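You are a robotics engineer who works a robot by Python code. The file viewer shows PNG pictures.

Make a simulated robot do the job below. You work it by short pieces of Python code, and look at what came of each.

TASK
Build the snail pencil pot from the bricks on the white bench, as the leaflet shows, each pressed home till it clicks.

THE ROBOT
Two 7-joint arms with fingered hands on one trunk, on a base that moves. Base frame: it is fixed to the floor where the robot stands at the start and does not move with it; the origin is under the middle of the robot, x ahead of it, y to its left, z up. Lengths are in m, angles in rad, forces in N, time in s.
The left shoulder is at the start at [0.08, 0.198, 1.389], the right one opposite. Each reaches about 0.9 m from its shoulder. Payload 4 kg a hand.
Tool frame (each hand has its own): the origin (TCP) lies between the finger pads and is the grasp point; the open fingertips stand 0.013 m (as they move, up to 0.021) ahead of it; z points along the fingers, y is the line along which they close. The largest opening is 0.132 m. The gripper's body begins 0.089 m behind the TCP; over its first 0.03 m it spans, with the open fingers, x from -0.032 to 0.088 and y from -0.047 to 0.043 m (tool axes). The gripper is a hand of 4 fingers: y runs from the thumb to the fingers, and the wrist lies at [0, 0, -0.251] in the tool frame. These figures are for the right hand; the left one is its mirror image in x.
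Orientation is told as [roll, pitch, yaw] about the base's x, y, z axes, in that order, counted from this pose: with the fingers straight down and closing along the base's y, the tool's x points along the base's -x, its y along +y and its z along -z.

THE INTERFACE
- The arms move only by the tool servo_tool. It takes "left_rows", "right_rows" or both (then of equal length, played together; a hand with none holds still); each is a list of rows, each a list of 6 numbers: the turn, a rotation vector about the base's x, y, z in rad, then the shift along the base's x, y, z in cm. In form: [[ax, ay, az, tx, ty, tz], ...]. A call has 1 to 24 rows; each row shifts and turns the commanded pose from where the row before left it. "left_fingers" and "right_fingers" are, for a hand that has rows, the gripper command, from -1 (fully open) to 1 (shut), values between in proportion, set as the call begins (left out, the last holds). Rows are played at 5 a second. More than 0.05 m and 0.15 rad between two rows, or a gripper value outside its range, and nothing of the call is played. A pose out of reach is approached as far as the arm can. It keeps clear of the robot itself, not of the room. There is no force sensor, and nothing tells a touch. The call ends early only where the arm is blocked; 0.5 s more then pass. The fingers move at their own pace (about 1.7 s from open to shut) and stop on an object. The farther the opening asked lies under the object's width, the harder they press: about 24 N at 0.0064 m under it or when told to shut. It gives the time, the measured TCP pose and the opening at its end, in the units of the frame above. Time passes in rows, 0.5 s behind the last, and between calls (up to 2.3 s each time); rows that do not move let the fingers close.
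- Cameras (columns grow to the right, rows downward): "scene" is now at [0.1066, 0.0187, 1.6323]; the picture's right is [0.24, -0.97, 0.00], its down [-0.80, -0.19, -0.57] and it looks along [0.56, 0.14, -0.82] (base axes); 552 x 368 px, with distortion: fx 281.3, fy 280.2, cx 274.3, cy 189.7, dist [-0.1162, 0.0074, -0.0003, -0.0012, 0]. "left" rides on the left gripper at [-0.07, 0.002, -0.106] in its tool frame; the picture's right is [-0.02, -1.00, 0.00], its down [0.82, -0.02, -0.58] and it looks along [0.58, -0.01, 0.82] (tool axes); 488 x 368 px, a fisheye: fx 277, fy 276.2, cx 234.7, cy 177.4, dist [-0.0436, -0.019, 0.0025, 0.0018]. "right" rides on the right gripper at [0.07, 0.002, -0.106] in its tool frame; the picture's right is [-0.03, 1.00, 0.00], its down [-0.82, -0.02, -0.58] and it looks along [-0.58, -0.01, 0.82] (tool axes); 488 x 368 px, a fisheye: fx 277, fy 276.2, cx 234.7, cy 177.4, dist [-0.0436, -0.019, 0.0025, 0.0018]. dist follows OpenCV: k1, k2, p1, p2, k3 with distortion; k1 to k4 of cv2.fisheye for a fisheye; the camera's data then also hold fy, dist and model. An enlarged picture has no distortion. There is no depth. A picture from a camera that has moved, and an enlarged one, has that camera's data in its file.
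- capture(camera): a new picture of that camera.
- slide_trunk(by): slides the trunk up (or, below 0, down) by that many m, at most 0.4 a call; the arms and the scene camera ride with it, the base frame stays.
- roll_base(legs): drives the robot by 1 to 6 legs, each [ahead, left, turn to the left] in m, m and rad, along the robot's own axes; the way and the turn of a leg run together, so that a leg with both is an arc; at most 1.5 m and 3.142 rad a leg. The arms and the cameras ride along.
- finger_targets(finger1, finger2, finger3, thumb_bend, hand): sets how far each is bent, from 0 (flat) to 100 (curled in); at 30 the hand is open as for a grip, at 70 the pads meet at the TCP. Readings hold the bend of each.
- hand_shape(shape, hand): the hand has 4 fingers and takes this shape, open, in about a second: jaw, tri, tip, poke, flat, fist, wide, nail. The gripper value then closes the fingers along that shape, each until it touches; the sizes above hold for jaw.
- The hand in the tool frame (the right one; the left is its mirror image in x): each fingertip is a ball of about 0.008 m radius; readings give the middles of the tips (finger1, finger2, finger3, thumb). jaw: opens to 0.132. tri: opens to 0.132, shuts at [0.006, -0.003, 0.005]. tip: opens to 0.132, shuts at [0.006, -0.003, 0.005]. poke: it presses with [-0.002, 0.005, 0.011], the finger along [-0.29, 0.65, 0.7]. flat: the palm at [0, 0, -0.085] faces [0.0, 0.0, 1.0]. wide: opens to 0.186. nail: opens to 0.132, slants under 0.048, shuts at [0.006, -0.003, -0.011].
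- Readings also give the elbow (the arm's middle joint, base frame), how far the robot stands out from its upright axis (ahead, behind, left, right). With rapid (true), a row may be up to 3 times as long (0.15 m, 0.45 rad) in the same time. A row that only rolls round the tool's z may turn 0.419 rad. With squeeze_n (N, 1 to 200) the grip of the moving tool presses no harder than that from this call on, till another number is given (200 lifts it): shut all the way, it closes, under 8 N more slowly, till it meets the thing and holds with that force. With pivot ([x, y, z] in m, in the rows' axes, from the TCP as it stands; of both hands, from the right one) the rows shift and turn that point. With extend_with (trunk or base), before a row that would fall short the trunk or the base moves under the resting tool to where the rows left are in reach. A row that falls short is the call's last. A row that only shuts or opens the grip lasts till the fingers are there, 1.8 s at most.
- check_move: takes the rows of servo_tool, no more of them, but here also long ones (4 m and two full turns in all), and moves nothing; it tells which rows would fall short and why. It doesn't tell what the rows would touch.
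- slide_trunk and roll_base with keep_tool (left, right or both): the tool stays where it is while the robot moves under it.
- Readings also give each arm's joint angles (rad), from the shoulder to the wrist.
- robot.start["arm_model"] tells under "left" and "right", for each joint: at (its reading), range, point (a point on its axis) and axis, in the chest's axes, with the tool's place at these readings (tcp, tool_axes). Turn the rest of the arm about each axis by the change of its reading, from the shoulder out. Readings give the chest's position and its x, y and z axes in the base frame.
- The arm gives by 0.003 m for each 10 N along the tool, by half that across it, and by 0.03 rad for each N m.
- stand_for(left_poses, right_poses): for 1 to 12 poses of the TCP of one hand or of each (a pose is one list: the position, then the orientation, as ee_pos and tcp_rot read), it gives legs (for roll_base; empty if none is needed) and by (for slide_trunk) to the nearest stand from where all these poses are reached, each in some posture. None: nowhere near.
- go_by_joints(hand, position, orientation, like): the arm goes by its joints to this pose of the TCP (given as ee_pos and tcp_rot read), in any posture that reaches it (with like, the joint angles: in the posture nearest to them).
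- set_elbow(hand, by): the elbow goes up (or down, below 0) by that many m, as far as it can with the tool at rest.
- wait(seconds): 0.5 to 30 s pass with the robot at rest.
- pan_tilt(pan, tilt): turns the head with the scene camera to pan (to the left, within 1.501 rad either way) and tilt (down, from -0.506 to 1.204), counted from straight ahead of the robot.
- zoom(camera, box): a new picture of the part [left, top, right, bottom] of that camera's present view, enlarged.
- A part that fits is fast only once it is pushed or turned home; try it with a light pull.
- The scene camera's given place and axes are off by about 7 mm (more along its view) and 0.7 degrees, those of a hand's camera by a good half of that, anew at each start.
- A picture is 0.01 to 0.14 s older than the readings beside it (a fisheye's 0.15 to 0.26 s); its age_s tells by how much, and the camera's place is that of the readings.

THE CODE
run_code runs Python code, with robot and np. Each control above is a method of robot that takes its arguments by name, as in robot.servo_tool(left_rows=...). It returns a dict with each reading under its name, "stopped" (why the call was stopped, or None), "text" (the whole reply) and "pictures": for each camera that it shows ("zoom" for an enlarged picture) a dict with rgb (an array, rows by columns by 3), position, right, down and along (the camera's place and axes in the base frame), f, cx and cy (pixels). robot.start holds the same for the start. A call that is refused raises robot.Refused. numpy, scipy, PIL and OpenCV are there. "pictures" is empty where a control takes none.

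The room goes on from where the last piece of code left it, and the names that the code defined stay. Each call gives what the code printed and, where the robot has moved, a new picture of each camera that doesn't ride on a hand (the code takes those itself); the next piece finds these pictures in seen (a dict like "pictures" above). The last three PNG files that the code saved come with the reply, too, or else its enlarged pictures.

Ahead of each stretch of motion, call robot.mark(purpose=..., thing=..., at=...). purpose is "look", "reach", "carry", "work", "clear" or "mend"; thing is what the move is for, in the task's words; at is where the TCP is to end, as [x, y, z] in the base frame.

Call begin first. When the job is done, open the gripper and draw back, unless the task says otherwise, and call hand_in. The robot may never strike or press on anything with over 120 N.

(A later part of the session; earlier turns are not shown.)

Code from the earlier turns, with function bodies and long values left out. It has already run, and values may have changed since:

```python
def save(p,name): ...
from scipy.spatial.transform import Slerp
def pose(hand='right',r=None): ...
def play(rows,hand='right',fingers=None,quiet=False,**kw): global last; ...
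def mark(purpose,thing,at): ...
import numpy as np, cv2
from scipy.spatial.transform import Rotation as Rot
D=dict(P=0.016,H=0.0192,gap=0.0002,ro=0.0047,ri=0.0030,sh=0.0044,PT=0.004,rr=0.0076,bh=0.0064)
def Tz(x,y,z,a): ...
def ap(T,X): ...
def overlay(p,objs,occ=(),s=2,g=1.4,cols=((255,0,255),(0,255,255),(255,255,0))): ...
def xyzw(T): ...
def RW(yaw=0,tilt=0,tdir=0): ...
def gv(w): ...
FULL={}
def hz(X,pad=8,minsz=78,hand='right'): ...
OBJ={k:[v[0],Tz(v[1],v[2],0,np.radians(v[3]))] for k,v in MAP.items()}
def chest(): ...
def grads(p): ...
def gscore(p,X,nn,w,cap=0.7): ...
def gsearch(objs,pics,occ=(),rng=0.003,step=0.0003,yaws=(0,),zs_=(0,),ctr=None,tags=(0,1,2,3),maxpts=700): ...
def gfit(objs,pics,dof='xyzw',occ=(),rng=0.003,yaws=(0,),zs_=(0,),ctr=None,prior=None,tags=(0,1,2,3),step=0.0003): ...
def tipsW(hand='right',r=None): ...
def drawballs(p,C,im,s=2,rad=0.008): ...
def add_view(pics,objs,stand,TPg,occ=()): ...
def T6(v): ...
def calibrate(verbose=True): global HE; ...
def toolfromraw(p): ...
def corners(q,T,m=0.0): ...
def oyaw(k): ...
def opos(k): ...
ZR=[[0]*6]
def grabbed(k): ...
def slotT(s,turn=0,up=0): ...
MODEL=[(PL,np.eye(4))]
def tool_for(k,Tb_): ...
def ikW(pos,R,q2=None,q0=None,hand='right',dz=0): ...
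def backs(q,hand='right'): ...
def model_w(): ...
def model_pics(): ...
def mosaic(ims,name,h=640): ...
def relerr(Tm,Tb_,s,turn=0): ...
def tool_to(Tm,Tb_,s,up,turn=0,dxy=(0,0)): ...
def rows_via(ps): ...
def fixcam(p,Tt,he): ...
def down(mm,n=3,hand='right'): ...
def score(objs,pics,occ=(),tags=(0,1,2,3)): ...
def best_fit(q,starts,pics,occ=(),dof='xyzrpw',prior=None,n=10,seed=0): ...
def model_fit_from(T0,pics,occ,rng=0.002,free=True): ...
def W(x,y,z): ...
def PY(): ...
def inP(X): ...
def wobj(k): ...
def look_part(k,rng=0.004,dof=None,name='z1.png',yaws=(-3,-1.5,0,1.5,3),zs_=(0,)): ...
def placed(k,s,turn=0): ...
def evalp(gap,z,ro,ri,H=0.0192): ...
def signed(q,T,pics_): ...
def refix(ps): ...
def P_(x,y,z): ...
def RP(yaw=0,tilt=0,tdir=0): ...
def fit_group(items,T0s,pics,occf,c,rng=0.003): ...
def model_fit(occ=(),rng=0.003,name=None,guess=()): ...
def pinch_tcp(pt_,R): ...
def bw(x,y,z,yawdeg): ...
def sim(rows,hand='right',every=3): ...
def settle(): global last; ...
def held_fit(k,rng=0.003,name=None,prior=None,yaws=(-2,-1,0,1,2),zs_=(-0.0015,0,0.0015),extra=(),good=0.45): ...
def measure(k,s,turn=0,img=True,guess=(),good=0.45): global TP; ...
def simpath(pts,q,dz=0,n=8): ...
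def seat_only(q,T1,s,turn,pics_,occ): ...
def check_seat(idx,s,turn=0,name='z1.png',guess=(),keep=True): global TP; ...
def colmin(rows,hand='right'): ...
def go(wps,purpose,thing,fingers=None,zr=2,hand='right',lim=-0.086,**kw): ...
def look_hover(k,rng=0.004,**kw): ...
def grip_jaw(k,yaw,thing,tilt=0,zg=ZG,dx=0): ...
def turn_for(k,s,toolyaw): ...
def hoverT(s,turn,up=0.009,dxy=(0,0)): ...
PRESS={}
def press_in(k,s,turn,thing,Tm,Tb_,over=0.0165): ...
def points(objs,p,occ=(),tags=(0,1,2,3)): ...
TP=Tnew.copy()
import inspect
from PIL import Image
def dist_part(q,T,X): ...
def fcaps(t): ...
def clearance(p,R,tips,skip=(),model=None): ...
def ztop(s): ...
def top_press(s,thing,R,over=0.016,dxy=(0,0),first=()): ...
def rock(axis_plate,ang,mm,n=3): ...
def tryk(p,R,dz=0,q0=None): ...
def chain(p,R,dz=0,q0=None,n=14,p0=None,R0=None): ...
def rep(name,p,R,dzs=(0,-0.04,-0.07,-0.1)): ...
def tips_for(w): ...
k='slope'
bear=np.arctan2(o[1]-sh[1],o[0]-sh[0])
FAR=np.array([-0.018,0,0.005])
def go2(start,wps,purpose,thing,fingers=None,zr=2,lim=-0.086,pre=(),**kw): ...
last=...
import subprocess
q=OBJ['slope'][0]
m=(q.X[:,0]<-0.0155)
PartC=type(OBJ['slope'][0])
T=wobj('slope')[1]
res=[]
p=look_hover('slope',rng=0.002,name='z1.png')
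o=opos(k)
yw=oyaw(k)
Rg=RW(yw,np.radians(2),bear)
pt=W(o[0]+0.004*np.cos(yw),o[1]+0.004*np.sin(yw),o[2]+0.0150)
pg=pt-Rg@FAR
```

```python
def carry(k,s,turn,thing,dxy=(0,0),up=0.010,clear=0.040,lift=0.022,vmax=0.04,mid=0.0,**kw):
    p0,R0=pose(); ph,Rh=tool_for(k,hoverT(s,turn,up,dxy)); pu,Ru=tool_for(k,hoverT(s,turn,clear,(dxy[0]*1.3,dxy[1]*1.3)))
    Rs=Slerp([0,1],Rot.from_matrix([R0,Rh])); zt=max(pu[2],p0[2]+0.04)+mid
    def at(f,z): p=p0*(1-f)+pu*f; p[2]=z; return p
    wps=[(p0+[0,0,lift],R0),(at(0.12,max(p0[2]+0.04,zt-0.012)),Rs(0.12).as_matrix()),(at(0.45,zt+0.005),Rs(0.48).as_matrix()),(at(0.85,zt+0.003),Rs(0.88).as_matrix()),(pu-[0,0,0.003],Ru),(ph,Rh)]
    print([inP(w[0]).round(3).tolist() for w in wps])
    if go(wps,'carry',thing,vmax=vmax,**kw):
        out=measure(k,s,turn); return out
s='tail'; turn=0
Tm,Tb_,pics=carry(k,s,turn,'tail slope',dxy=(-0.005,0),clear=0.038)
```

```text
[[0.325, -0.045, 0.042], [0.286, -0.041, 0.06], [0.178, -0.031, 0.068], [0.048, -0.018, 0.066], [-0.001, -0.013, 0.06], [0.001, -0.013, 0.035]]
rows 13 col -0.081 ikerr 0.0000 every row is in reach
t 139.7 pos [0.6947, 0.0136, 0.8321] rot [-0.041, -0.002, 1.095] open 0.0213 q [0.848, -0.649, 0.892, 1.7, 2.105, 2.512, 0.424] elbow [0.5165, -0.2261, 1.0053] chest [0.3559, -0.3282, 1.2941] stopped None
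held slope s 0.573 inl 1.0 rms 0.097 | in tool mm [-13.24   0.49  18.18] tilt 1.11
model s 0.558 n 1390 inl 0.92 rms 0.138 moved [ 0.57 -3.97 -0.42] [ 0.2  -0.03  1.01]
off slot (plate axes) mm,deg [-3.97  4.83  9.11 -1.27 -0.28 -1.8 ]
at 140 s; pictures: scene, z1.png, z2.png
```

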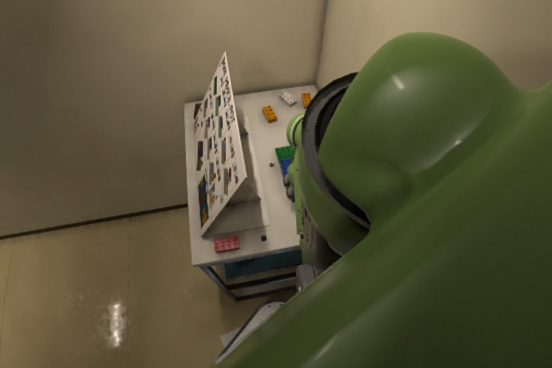

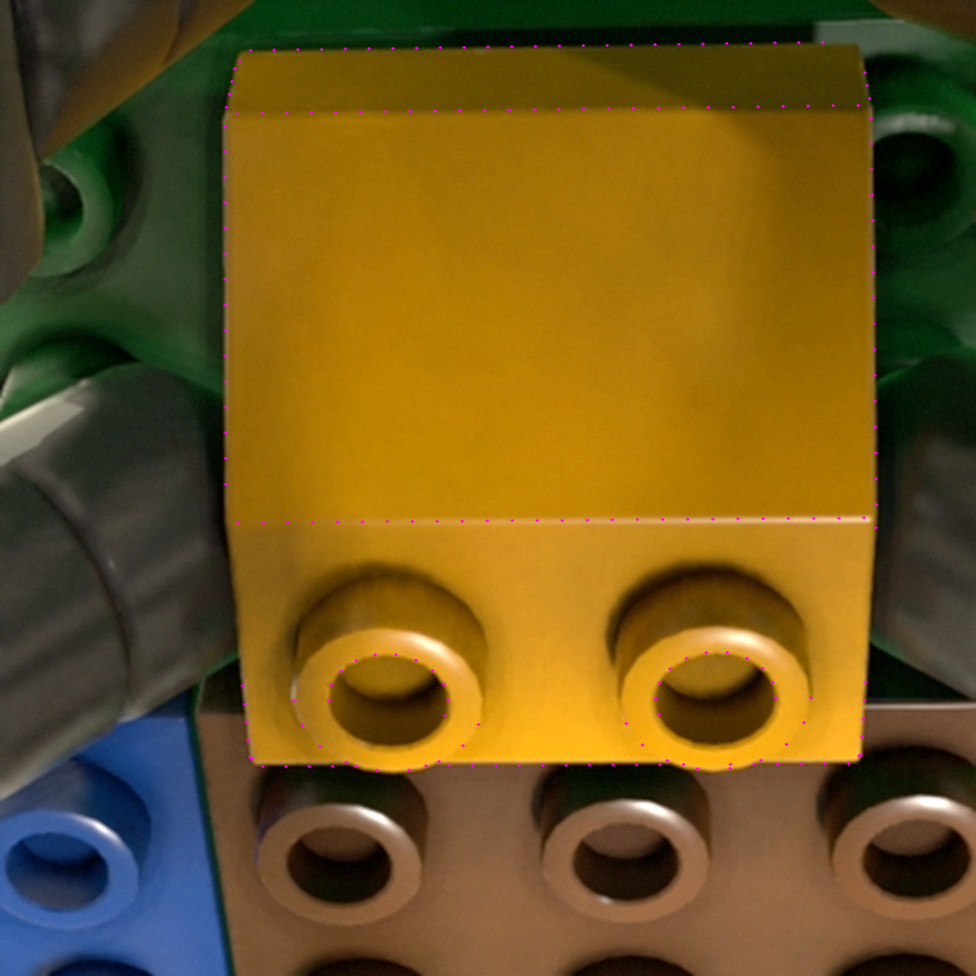

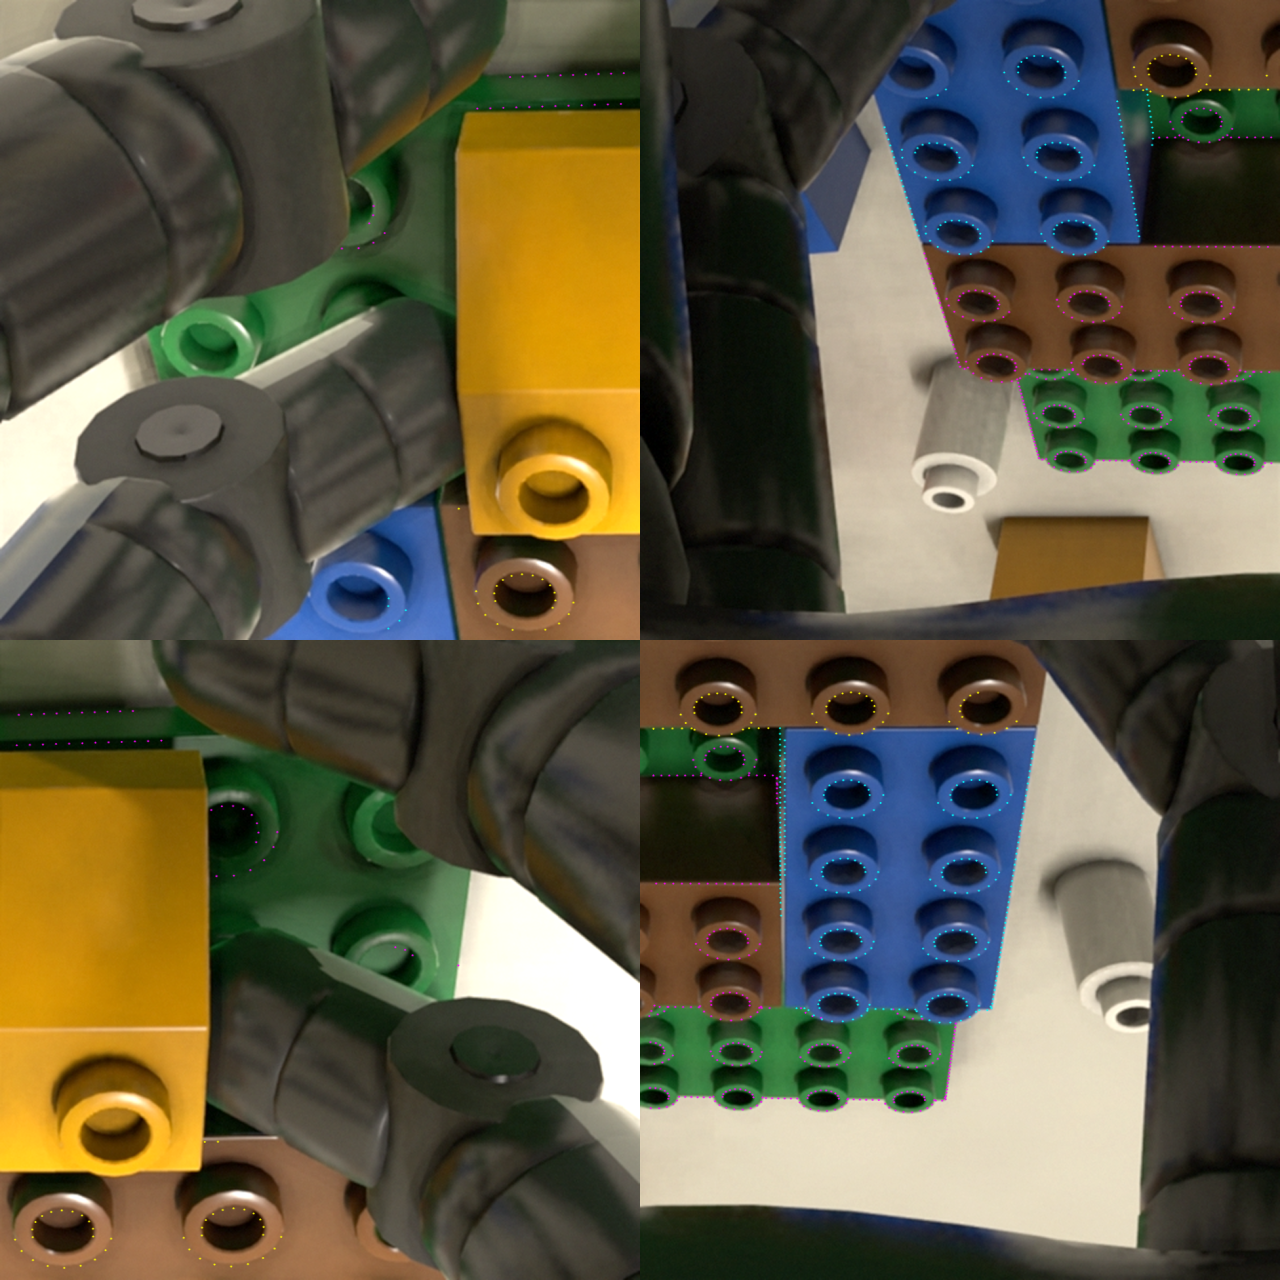

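```python
Tm,Tb_=press_in(k,s,turn,'tail slope',Tm,Tb_,over=0.008)
```

```text
t 142.0 pos [0.7007, 0.0144, 0.8237] rot [-0.02, -0.007, 1.131] open 0.0216 q [0.89, -0.616, 0.855, 1.684, 2.164, 2.466, 0.391] elbow [0.5149, -0.2243, 1.0062] chest [0.3532, -0.3303, 1.2944] stopped None
load about 29 N [[0.0179, 0.0174, 0.0057], [-0.0182, 0.0191, 0.0041], [-0.0178, -0.0215, 0.0048], [0.0177, -0.0186, 0.0043]]
held slope s 0.573 inl 0.98 rms 0.065 | in tool mm [-12.73   0.14  16.85] tilt 2.26
model s 0.568 n 1306 inl 0.92 rms 0.121 moved [-0.42  0.7  -0.26] [ 0.23 -0.04  0.31]
off slot (plate axes) mm,deg [-0.69 -0.01  1.99  0.48  2.18 -0.24]
  on studs: score 0.534 corner gaps mm [(-96, -16, np.float64(1.36)), (-96, 16, np.float64(1.66)), (-64, -16, np.float64(1.61)), (-64, 16, np.float64(1.91))]
at 142 s; pictures: scene, z1.png, z2.png
```

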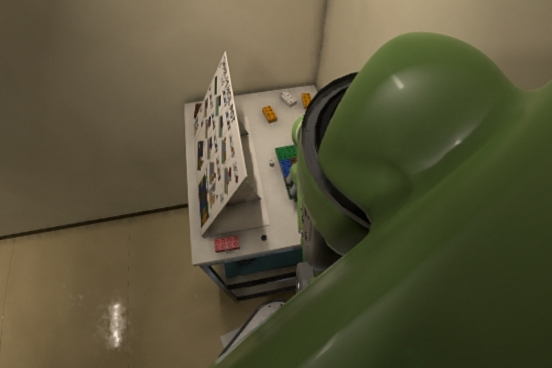

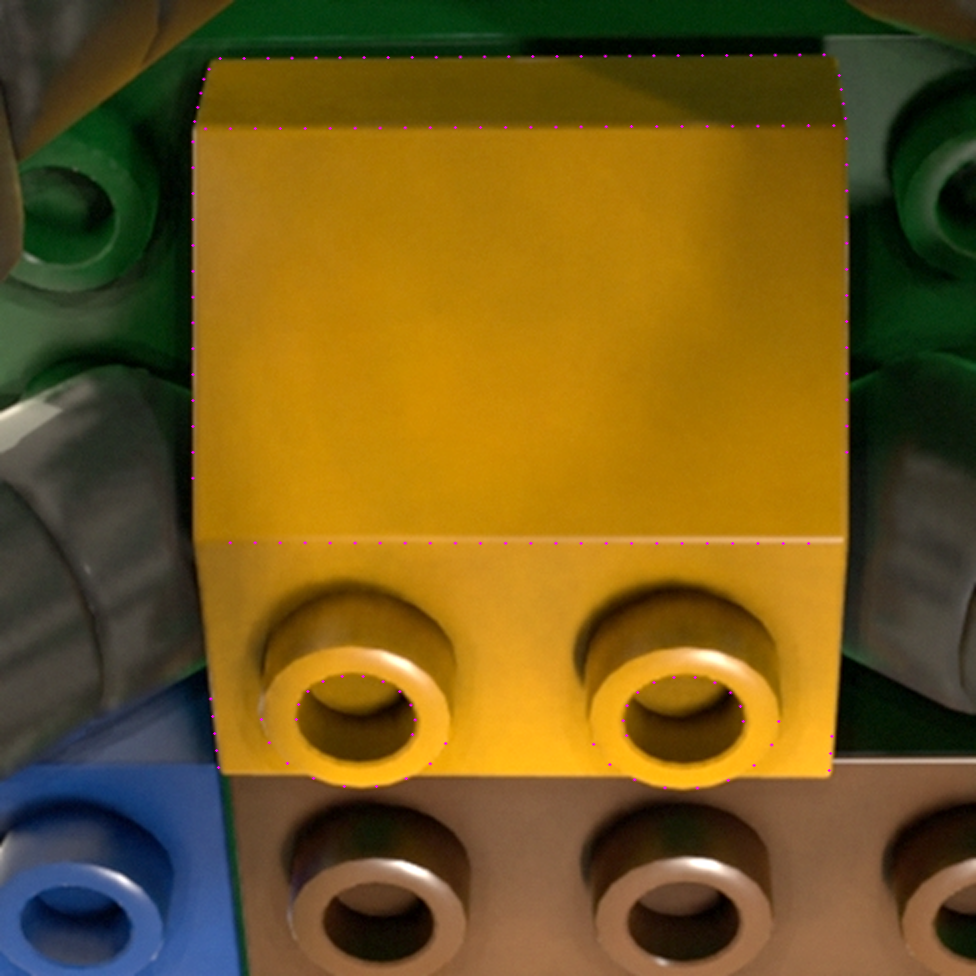

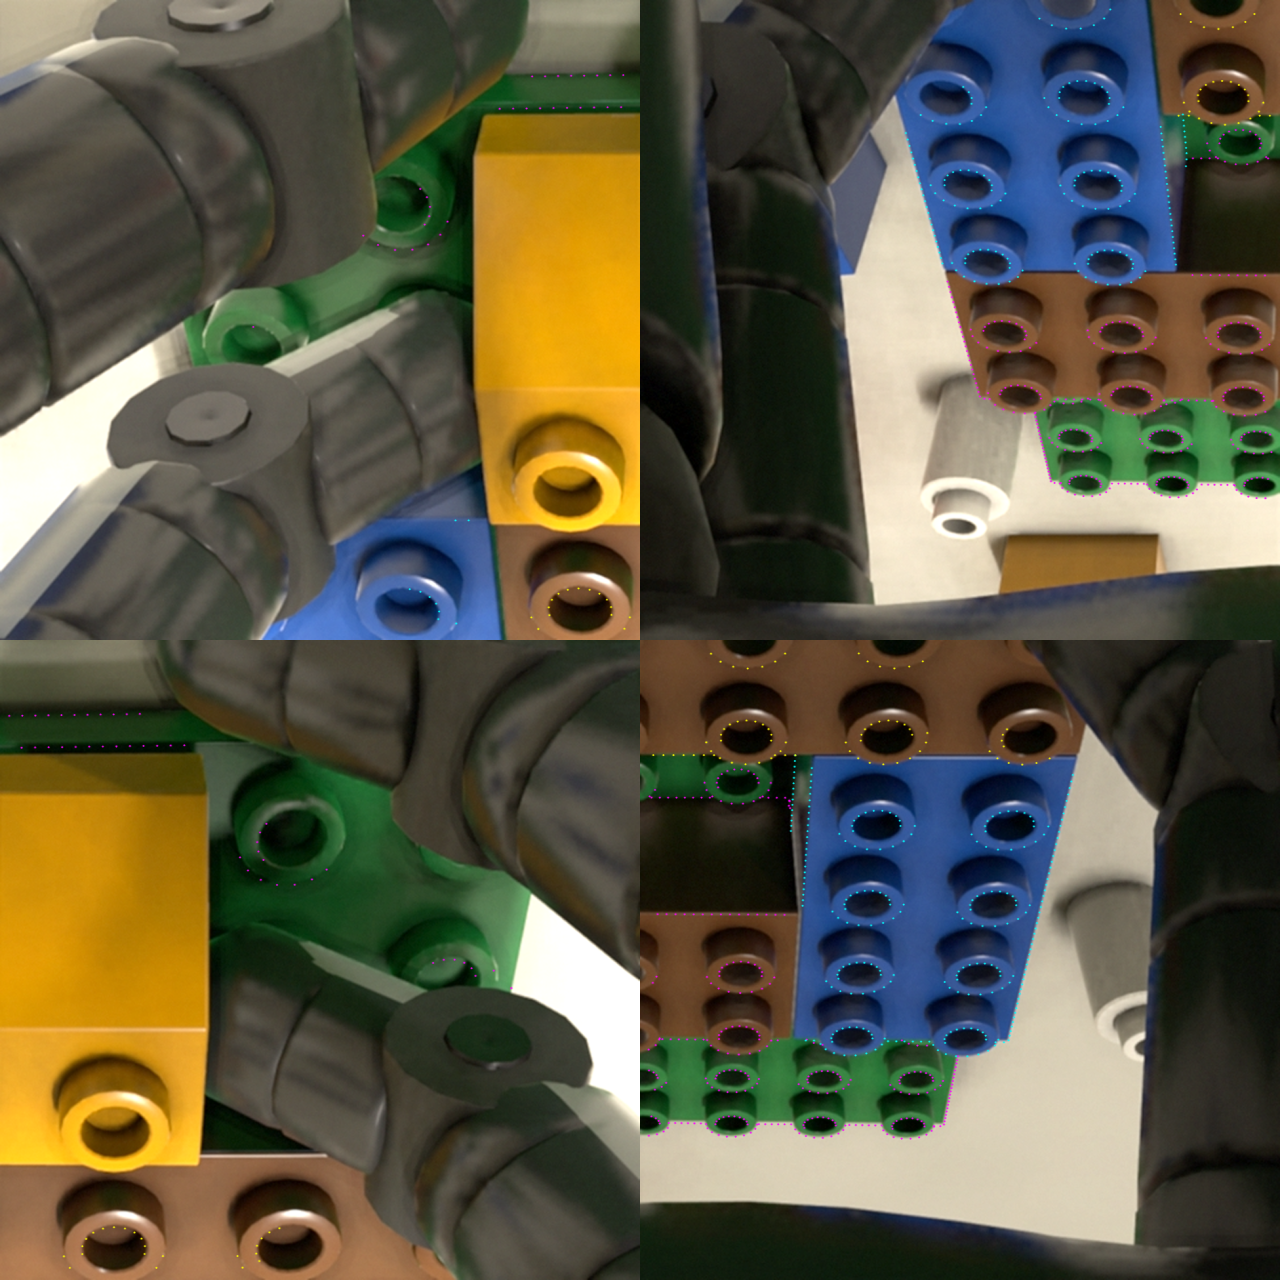

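```python
def push_more(k,s,turn,mm,axis=(0,1,0),ang=0,n=2):
    z0=pose()[0][2]; play(rock(axis,ang,mm,n)+ZR*2); PRESS['defl']+=mm/1000-(z0-pose()[0][2]); print('load %.0f'%(PRESS['defl']*1000/0.3),last['right_fingertips'])
    Tm,Tb_,pics=measure(k,s,turn); p=hz(corners(OBJ[k][0],Tb_),pad=10); seat_only(OBJ[k][0],Tm,s,turn,[p],[(q,Tm@T) for q,T in MODEL]); return Tm,Tb_
Tm,Tb_=push_more(k,s,turn,5,n=3)
```

```text
t 143.1 pos [0.7011, 0.014, 0.8235] rot [-0.017, -0.016, 1.133] open 0.0218 q [0.894, -0.611, 0.841, 1.691, 2.182, 2.45, 0.401] elbow [0.5177, -0.2249, 1.0037] chest [0.3516, -0.3307, 1.2946] stopped None
load 45 [[0.0179, 0.0174, 0.0057], [-0.0182, 0.0191, 0.0041], [-0.0178, -0.0215, 0.0048], [0.0177, -0.0186, 0.0043]]
held slope s 0.567 inl 0.96 rms 0.069 | in tool mm [-12.48   0.06  16.04] tilt 2.09
model s 0.575 n 1304 inl 0.93 rms 0.118 moved [-0.2  -0.5   0.41] [ 0.23 -0.04  0.03]
off slot (plate axes) mm,deg [-0.79  0.01  2.03  0.61  1.95 -0.03]
  on studs: score 0.545 corner gaps mm [(-96, -16, np.float64(1.22)), (-96, 16, np.float64(1.56)), (-64, -16, np.float64(1.55)), (-64, 16, np.float64(1.89))]
at 143 s; pictures: scene, z1.png, z2.png
```

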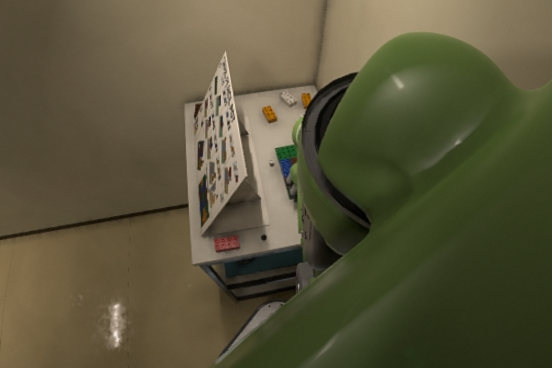

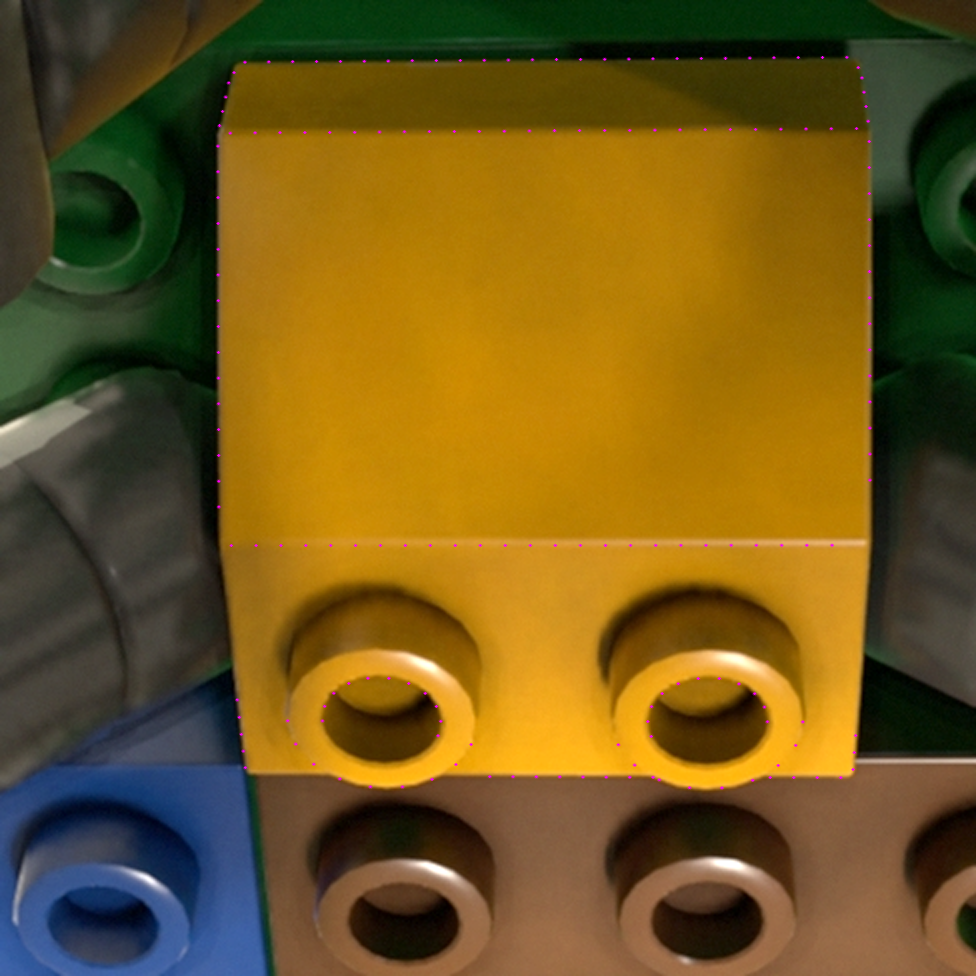

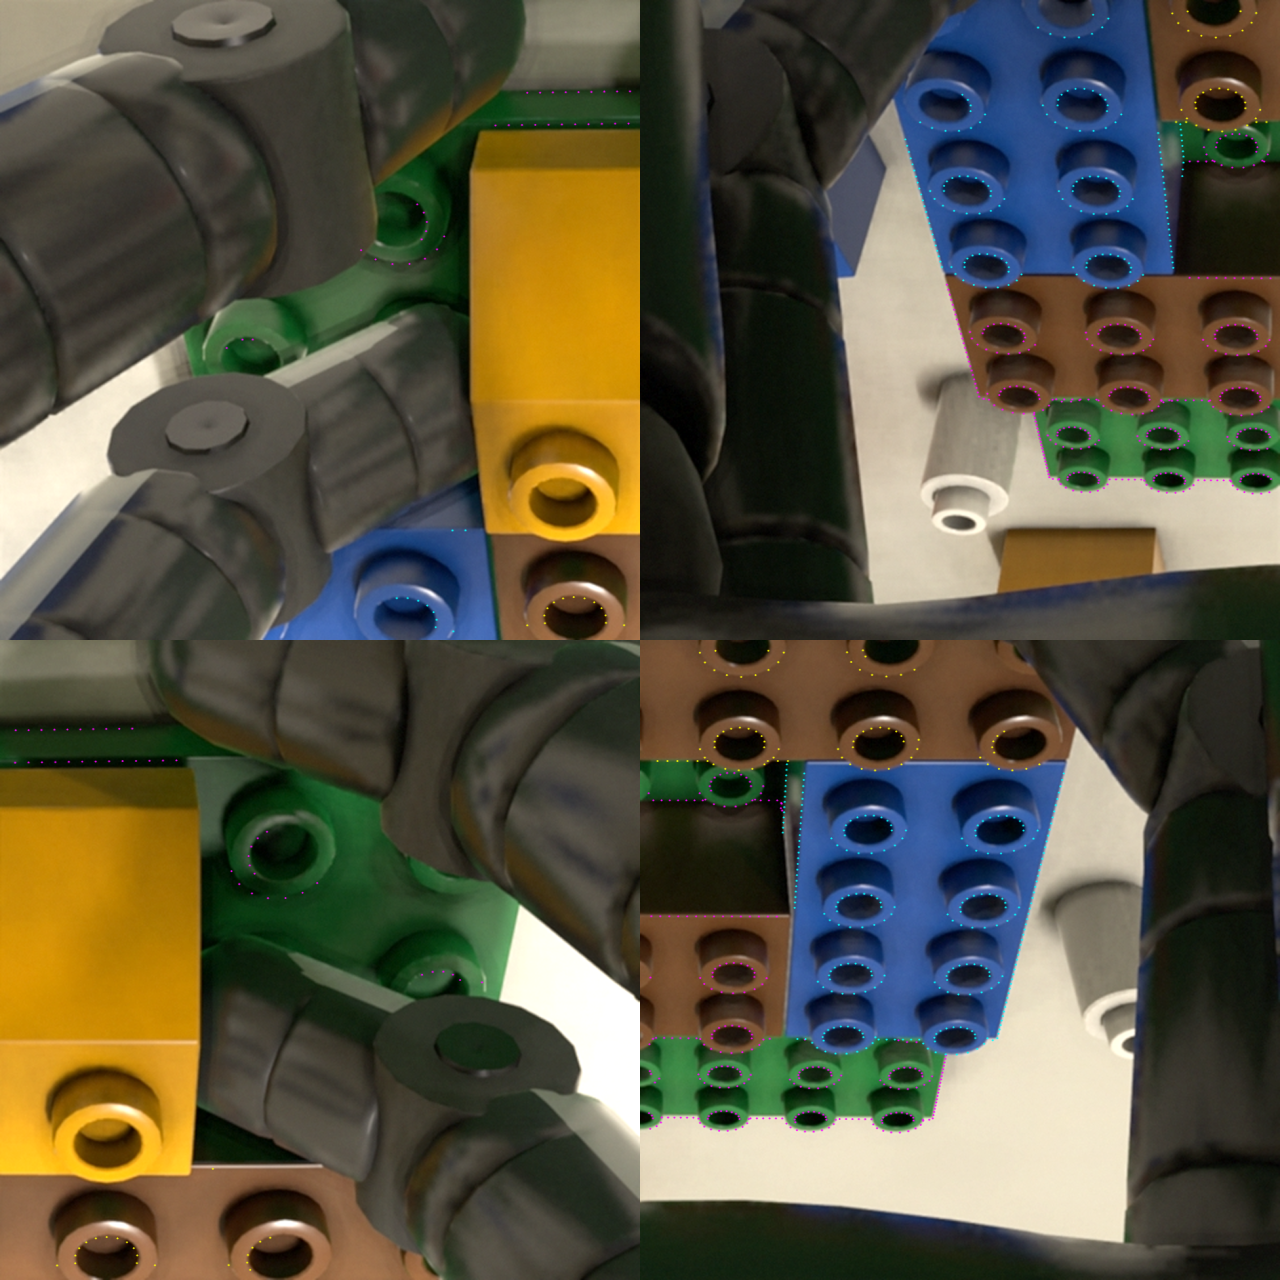

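```python
def unload(extra=0.5,n=3): return down(-(PRESS['defl']*1000+extra),n)
mark('clear','tail slope',P_(-0.09,0,0.055))
play(unload(),quiet=True); play(ZR,fingers=gv(0.039),quiet=True); print(last['right_fingertips'])
placed(k,s,turn)
R=RP(0); pt=lambda z: P_(-0.0725,0,z)-R@np.array([-0.018,0,0])
p0,R0=pose()
if go([(p0+[0,0,0.016],R0),(pt(0.052),R)],'clear','tail slope',zr=0,vmax=0.02):
    mark('reach','tail slope',pt(0.052)); play(ZR,fingers=gv(0.002)); print(last['right_fingertips'])
    T1,T,pics=check_seat(-1,'tail',0)
```

```text
[[0.0181, 0.0267, 0.0046], [-0.018, 0.0211, 0.0031], [-0.0184, -0.0203, 0.0031], [0.0185, -0.0269, 0.0047]]
rows 2 col -0.074 ikerr 0.0000 every row is in reach
t 146.0 pos [0.7033, 0.0172, 0.8516] rot [-0.007, -0.003, 1.134] open 0.0371 q [0.901, -0.663, 0.99, 1.653, 2.073, 2.601, 0.279] elbow [0.5214, -0.2184, 1.0154] chest [0.3538, -0.3279, 1.2939] stopped None
t 148.5 pos [0.7032, 0.0173, 0.8515] rot [-0.007, -0.004, 1.134] open 0.0 q [0.901, -0.661, 0.988, 1.653, 2.075, 2.601, 0.281] elbow [0.5185, -0.2186, 1.0152] chest [0.3537, -0.3279, 1.2939] stopped None
[[0.018, 0.0073, 0.005], [-0.0176, 0.0104, 0.0055], [-0.0178, -0.0112, 0.0055], [0.0183, -0.006, 0.0065]]
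seat tail [-1.69  0.17  3.33  1.22  1.73 -0.73] | score 0.527 nominal 0.190 | model 0.566 0.78 0.135 [ 0.52 -0.18  0.1 ] [-0.09 -0.24 -0.15]
  on studs: score 0.463 corner gaps mm [(-96, -16, np.float64(1.38)), (-96, 16, np.float64(1.67)), (-64, -16, np.float64(2.13)), (-64, 16, np.float64(2.42))]
at 149 s; pictures: scene, z1.png
```

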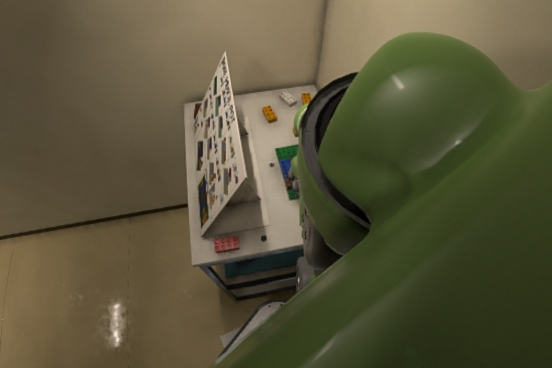

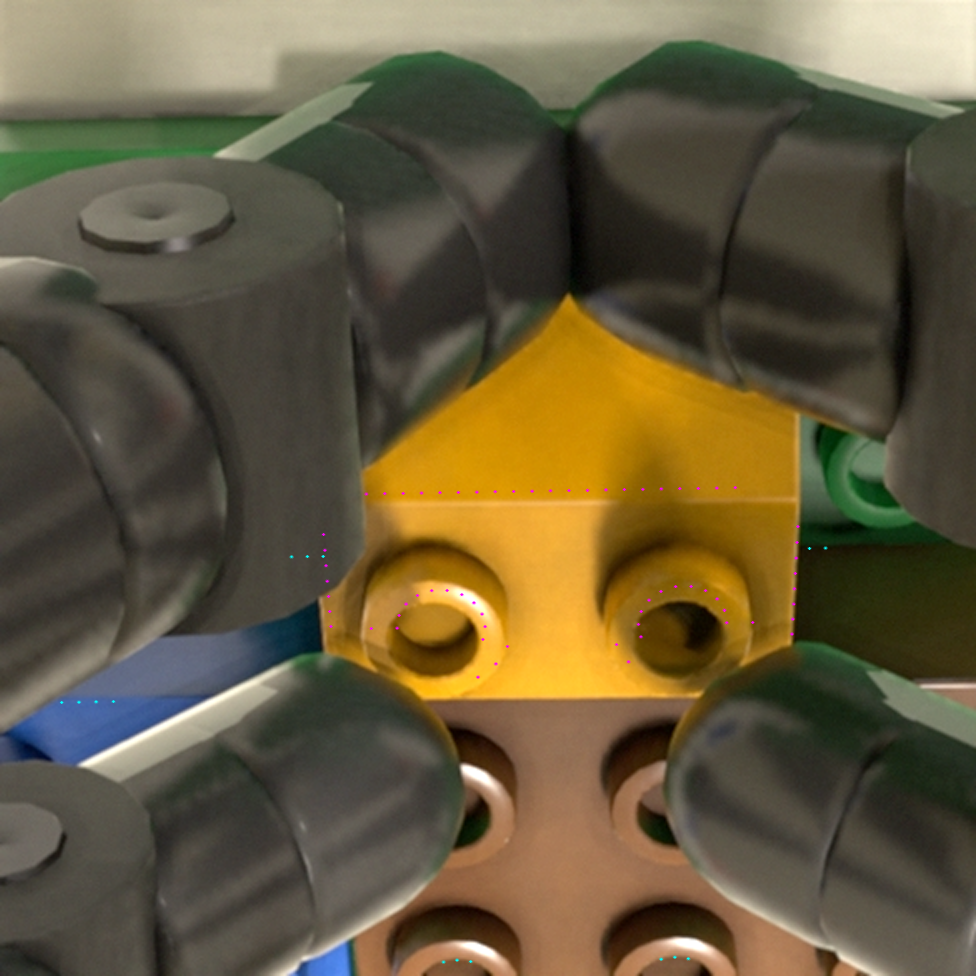

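```python
top_press('tail','tail slope',RP(0),over=0.013,dxy=(0.0075-0.018,0),first=(0.051,))
T1,T,pics=check_seat(-1,'tail',0)
```

```text
t 150.9 pos [0.7027, 0.0172, 0.8403] rot [0.001, -0.019, 1.132] open 0.0 q [0.915, -0.625, 0.906, 1.679, 2.143, 2.531, 0.328] elbow [0.521, -0.2182, 1.0055] chest [0.3526, -0.3316, 1.2943] stopped None
load about 40 N [[0.0181, 0.0064, 0.0057], [-0.0182, 0.0045, 0.0031], [-0.0182, -0.0041, 0.0019], [0.0177, -0.0026, 0.0054]] tcp over contact mm -1.3
seat tail [-0.29  0.18  1.29  0.67 -1.35 -0.22] | score 0.461 nominal 0.386 | model 0.576 0.97 0.135 [-0.48  1.03  0.6 ] [-0.03  0.1  -0.03]
  on studs: score 0.451 corner gaps mm [(-96, -16, np.float64(0.69)), (-96, 16, np.float64(0.77)), (-64, -16, np.float64(1.87)), (-64, 16, np.float64(1.95))]
at 151 s; pictures: scene, z1.png
```

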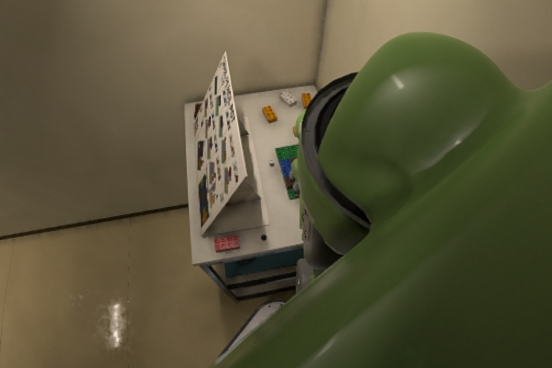

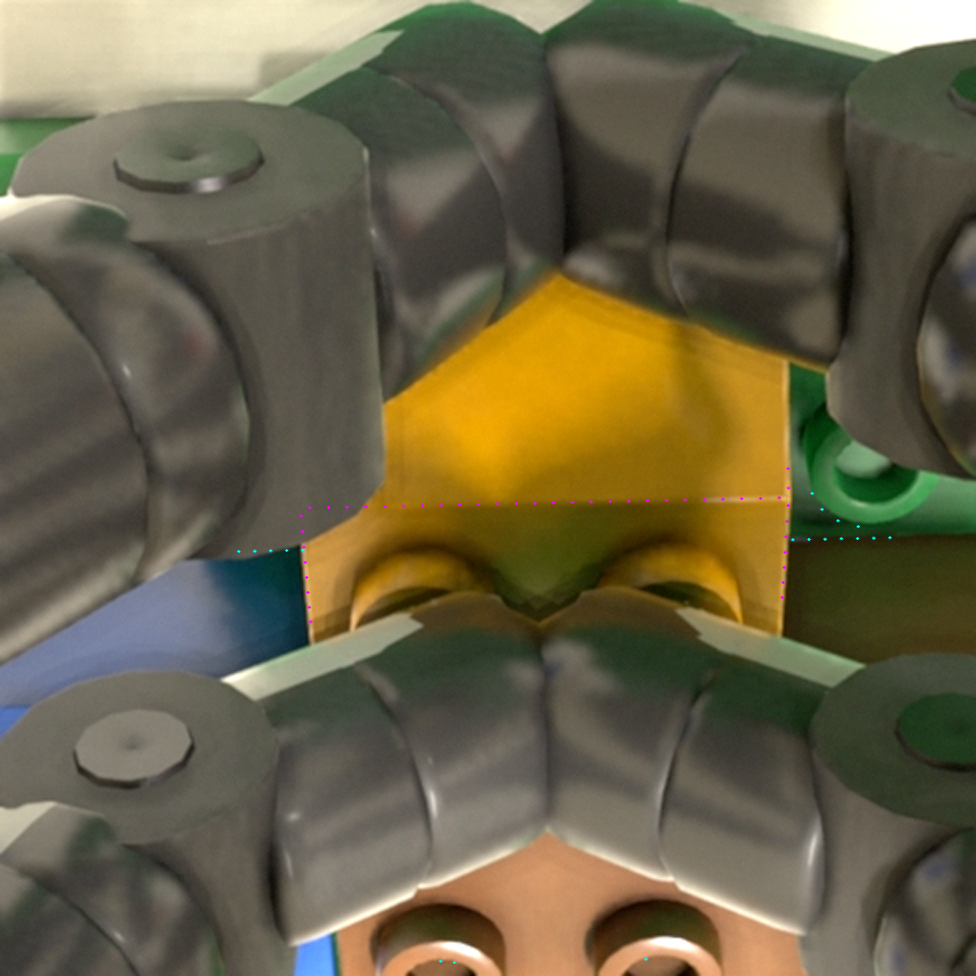

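```python
z0=pose()[0][2]; play(down(4,2)+ZR,quiet=True); PRESS['defl']+=0.004-(z0-pose()[0][2]); print('load',PRESS['defl']*1000/0.3)
mark('clear','tail slope',P_(-0.09,0,0.056))
play(unload(4,3),quiet=True); play(down(-10,2)+ZR*2,fingers=gv(0.044)); print(inP(pose()[0]),last['right_fingertips'])
T1,T,pics=check_seat(-1,'tail',0)
```

```text
load 51.73990667974562
t 154.0 pos [0.7014, 0.0164, 0.8537] rot [0.005, 0.001, 1.133] open 0.0441 q [0.909, -0.665, 1.011, 1.639, 2.059, 2.628, 0.251] elbow [0.5225, -0.2143, 1.0155] chest [0.3549, -0.3274, 1.2941] stopped None
[ 0.0078 -0.0181  0.0546] [[0.018, 0.0295, 0.0055], [-0.0179, 0.0301, 0.005], [-0.0182, -0.0296, 0.0048], [0.0179, -0.0297, 0.0057]]
seat tail [-0.26  0.01  1.04  0.4  -0.13  0.27] | score 0.613 nominal 0.529 | model 0.546 0.82 0.127 [-1.19  0.63  0.37] [-0.07 -0.29 -0.09]
  on studs: score 0.610 corner gaps mm [(-96, -16, np.float64(0.51)), (-96, 16, np.float64(0.65)), (-64, -16, np.float64(0.67)), (-64, 16, np.float64(0.81))]
at 154 s; pictures: scene, z1.png
```

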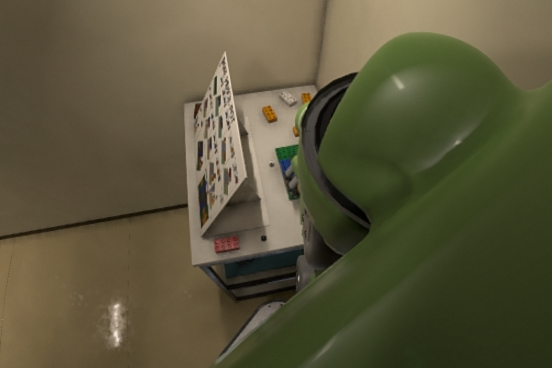

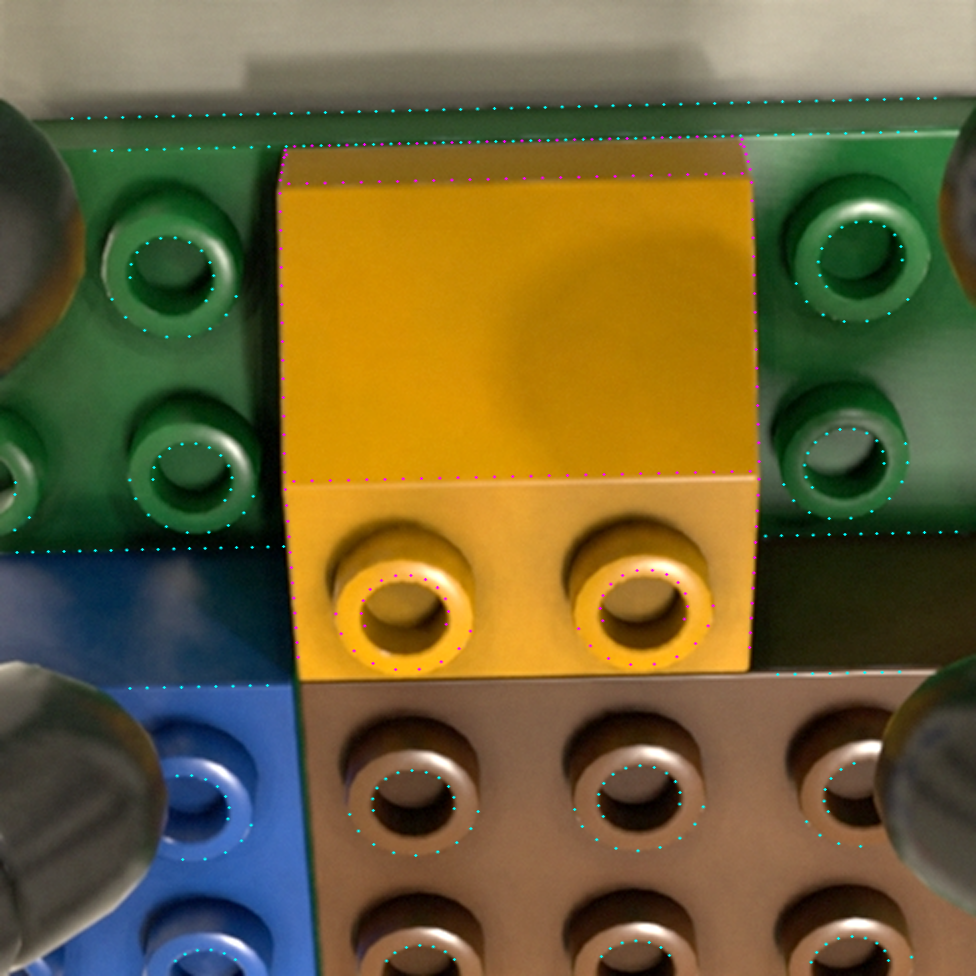

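```python
def local_seat(idx,s,turn=0,pad=30,name='z1.png'):
    q,Tn=MODEL[idx]; others=[m for j,m in enumerate(MODEL) if j!=idx%len(MODEL)]
    p=hz(corners(q,TP@Tn),pad=pad); c=pose()[0]*[1,1,0]+[0,0,TP[2,3]]
    sm,T1,i2=fit_group(others,[TP],[p],lambda T:[(q,T@Tn)],c)
    occ=[(a_,T1@b_) for a_,b_ in others]; print('local model %.3f'%sm,i2['inl'],i2['rms'],(ap(np.linalg.inv(TP),T1[None,:3,3])[0]*1000).round(2),np.degrees(Rot.from_matrix(TP[:3,:3].T@T1[:3,:3]).as_rotvec()).round(2))
    seat_only(q,T1,s,turn,[p],occ); print('  by height',[(u,round(score([(q,T1@slotT(s,turn,u/1000))],[p],occ),3)) for u in (-0.3,0,0.3,0.6,0.9,1.3)])
    if name: save(overlay(p,[(q,T1@slotT(s,turn))]+occ,g=1.8,cols=[(255,0,255)]+[(0,255,255)]*30),name)
    return T1
T1=local_seat(-1,'tail')
p=hz(ap(TP,np.array([[-0.07,-0.028,0.0256],[-0.058,0.028,0.0256]])),pad=4,minsz=40); Image.fromarray(p['rgb']).save('z2.png')
p=hz(ap(TP,np.array([[-0.098,-0.022,0.0],[-0.092,0.022,0.014]])),pad=4,minsz=40); Image.fromarray((255*(p['rgb']/255.)**0.6).astype(np.uint8)).save('z3.png')
```

```text
local model 0.489 0.99 0.097 [-0.04  0.09  0.89] [-0.01 -0.65  0.05]
  on studs: score 0.616 corner gaps mm [(-96, -16, np.float64(0.71)), (-96, 16, np.float64(0.85)), (-64, -16, np.float64(0.79)), (-64, 16, np.float64(0.93))]
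  by height [(-0.3, 0.408), (0, 0.484), (0.3, 0.561), (0.6, 0.607), (0.9, 0.613), (1.3, 0.55)]
at 154 s; pictures: z1.png, z2.png, z3.png
```

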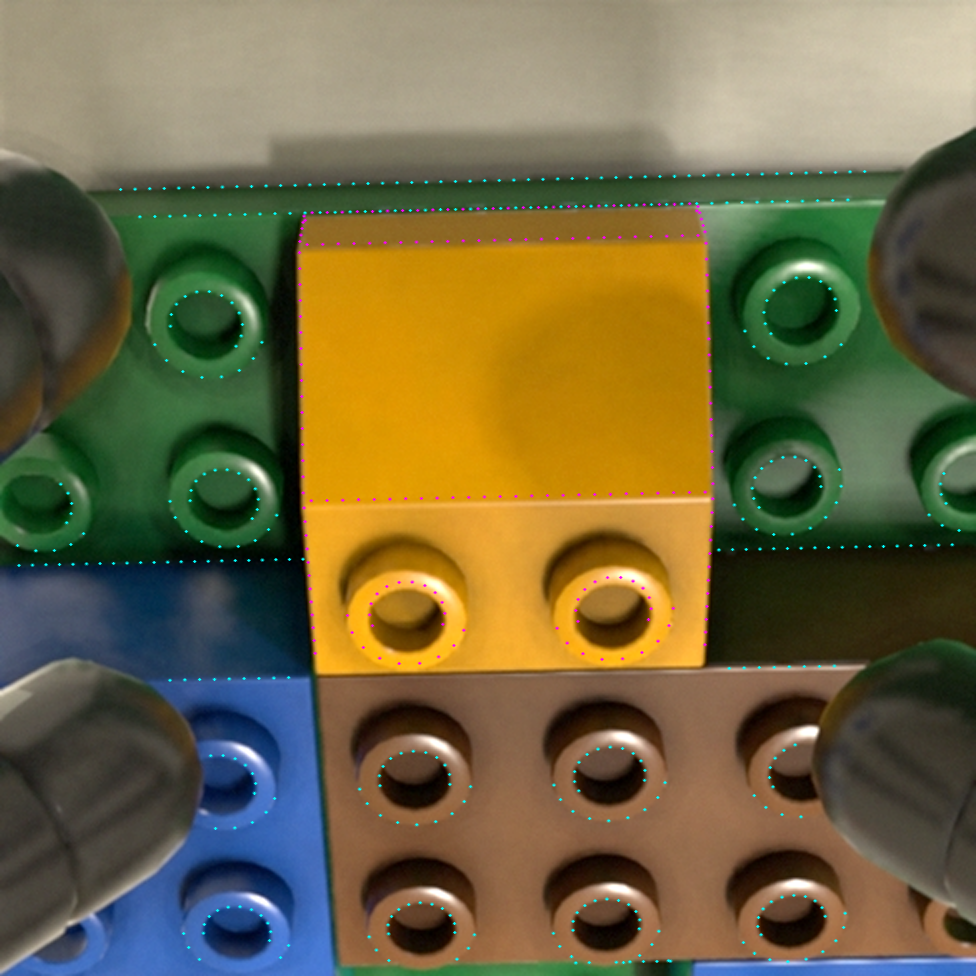

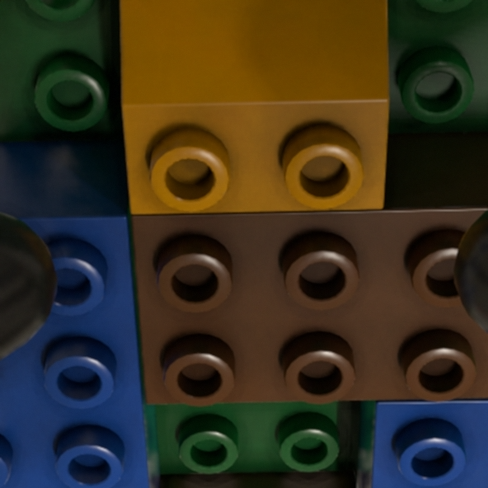

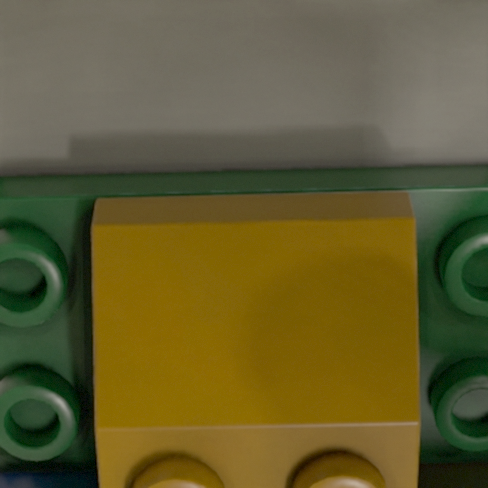

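```python
def heights(idx,s,turn=0,pad=30,name='z1.png',us=(-0.3,0,0.3,0.6,0.9,1.3,2)):
    global TP
    q,Tn=MODEL[idx]; others=[m for j,m in enumerate(MODEL) if j!=idx%len(MODEL)]
    p=hz(corners(q,TP@Tn),pad=pad); c=pose()[0]*[1,1,0]+[0,0,TP[2,3]]
    sm,T1,i2=fit_group(others,[TP],model_pics()+[p],lambda T:[(q,T@Tn)],c)
    occ=[(a_,T1@b_) for a_,b_ in others]; print('model %.3f'%sm,i2['inl'],i2['rms'],(ap(np.linalg.inv(TP),T1[None,:3,3])[0]*1000).round(2),np.degrees(Rot.from_matrix(TP[:3,:3].T@T1[:3,:3]).as_rotvec()).round(2))
    print('  by height',[(u,float(round(score([(q,T1@slotT(s,turn,u/1000))],[p],occ),3))) for u in us])
    if sm>0.42: z=TP[2,3]; TP=Tz(*xyzw(T1)); TP[2,3]=z
    if name: save(overlay(p,[(q,T1@slotT(s,turn))]+occ,g=1.8,cols=[(255,0,255)]+[(0,255,255)]*30),name)
    return T1
mark('work','tail slope',P_(-0.091,0,ztop('tail'))); play(ZR,fingers=gv(0.002),quiet=True)
top_press('tail','tail slope',RP(0),over=0.021,dxy=(0.007-0.018,0),first=(0.052,))
T1=heights(-1,'tail')
```

```text
t 158.3 pos [0.7026, 0.017, 0.8387] rot [-0.002, -0.045, 1.133] open 0.0 q [0.911, -0.618, 0.864, 1.719, 2.169, 2.496, 0.358] elbow [0.5181, -0.2205, 1.0011] chest [0.3504, -0.3336, 1.2944] stopped None
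load about 61 N [[0.0181, 0.0053, 0.0055], [-0.0183, 0.0037, 0.0026], [-0.0181, -0.0035, 0.0014], [0.0176, -0.0031, 0.0046]] tcp over contact mm -2.9
model 0.582 0.94 0.138 [ 1.6  -1.14  0.04] [ 0.09 -0.11  0.13]
  by height [(-0.3, 0.4), (0, 0.379), (0.3, 0.329), (0.6, 0.282), (0.9, 0.271), (1.3, 0.284), (2, 0.309)]
at 158 s; pictures: scene, z1.png
```

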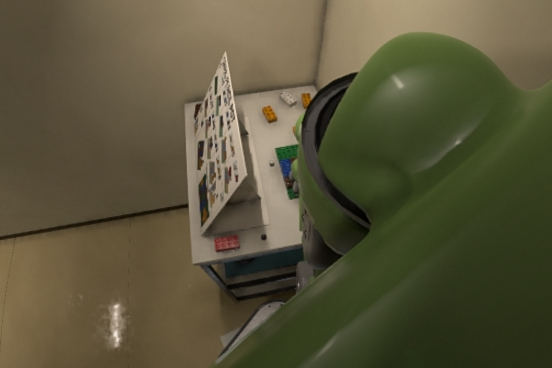

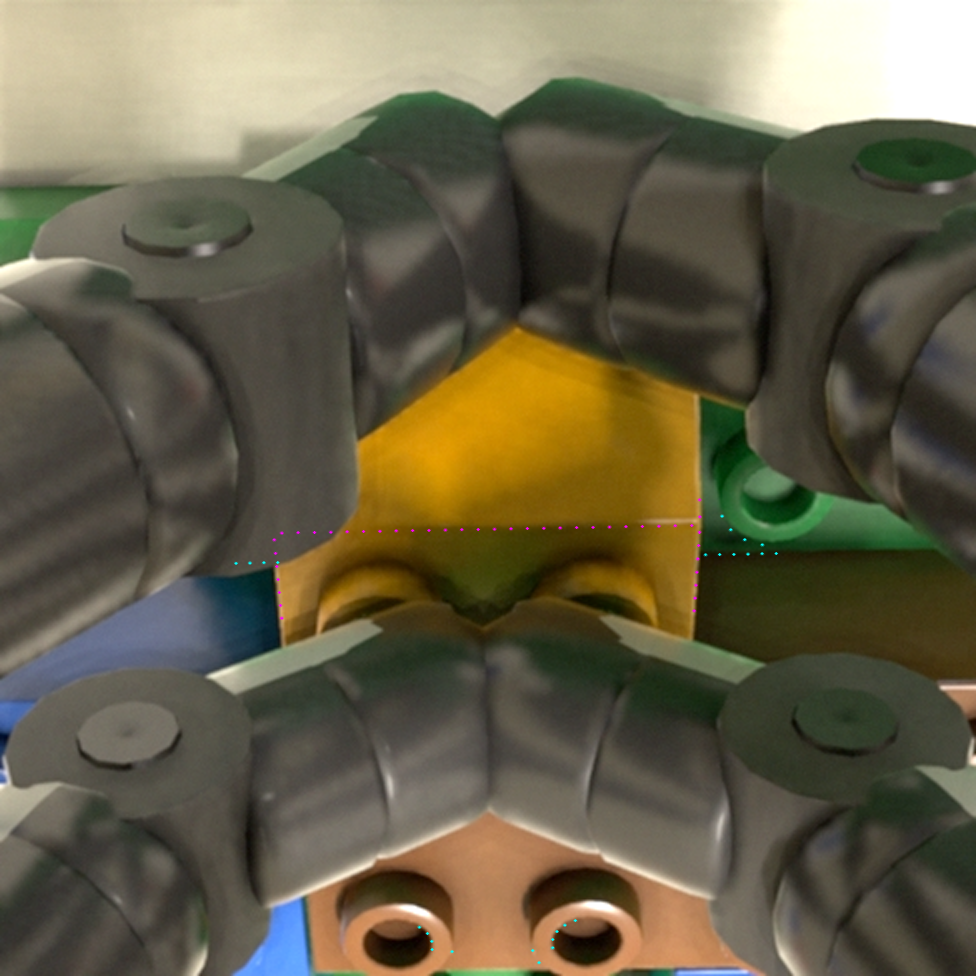

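```python
mark('clear','tail slope',P_(-0.09,0,0.056))
play(unload(4,3),quiet=True); play(down(-11,2)+ZR*2,fingers=gv(0.044)); print(inP(pose()[0]),last['right_fingertips'])
T1,T,pics=check_seat(-1,'tail',0,name=None); T1=local_seat(-1,'tail')
```

```text
t 160.4 pos [0.7021, 0.0166, 0.8531] rot [0.002, -0.006, 1.132] open 0.0421 q [0.906, -0.661, 0.99, 1.66, 2.065, 2.621, 0.26] elbow [0.5206, -0.2167, 1.016] chest [0.3559, -0.328, 1.2934] stopped None
[ 0.0083 -0.0186  0.054 ] [[0.0181, 0.029, 0.0065], [-0.0183, 0.0298, 0.0042], [-0.0188, -0.0297, 0.0057], [0.0187, -0.0293, 0.0053]]
seat tail [-0.31  0.02  1.21  0.11 -1.24 -0.02] | score 0.616 nominal 0.600 | model 0.535 0.73 0.138 [-0.82 -0.21 -0.35] [ 0.08  0.01 -0.12]
  on studs: score 0.611 corner gaps mm [(-96, -16, np.float64(0.25)), (-96, 16, np.float64(0.33)), (-64, -16, np.float64(0.9)), (-64, 16, np.float64(0.98))]
local model 0.509 0.99 0.086 [-0.04 -0.15  0.45] [-0.04 -0.44 -0.1 ]
  on studs: score 0.611 corner gaps mm [(-96, -16, np.float64(0.26)), (-96, 16, np.float64(0.42)), (-64, -16, np.float64(0.69)), (-64, 16, np.float64(0.85))]
  by height [(-0.3, 0.548), (0, 0.591), (0.3, 0.598), (0.6, 0.549), (0.9, 0.528), (1.3, 0.469)]
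at 160 s; pictures: scene, z1.png
```

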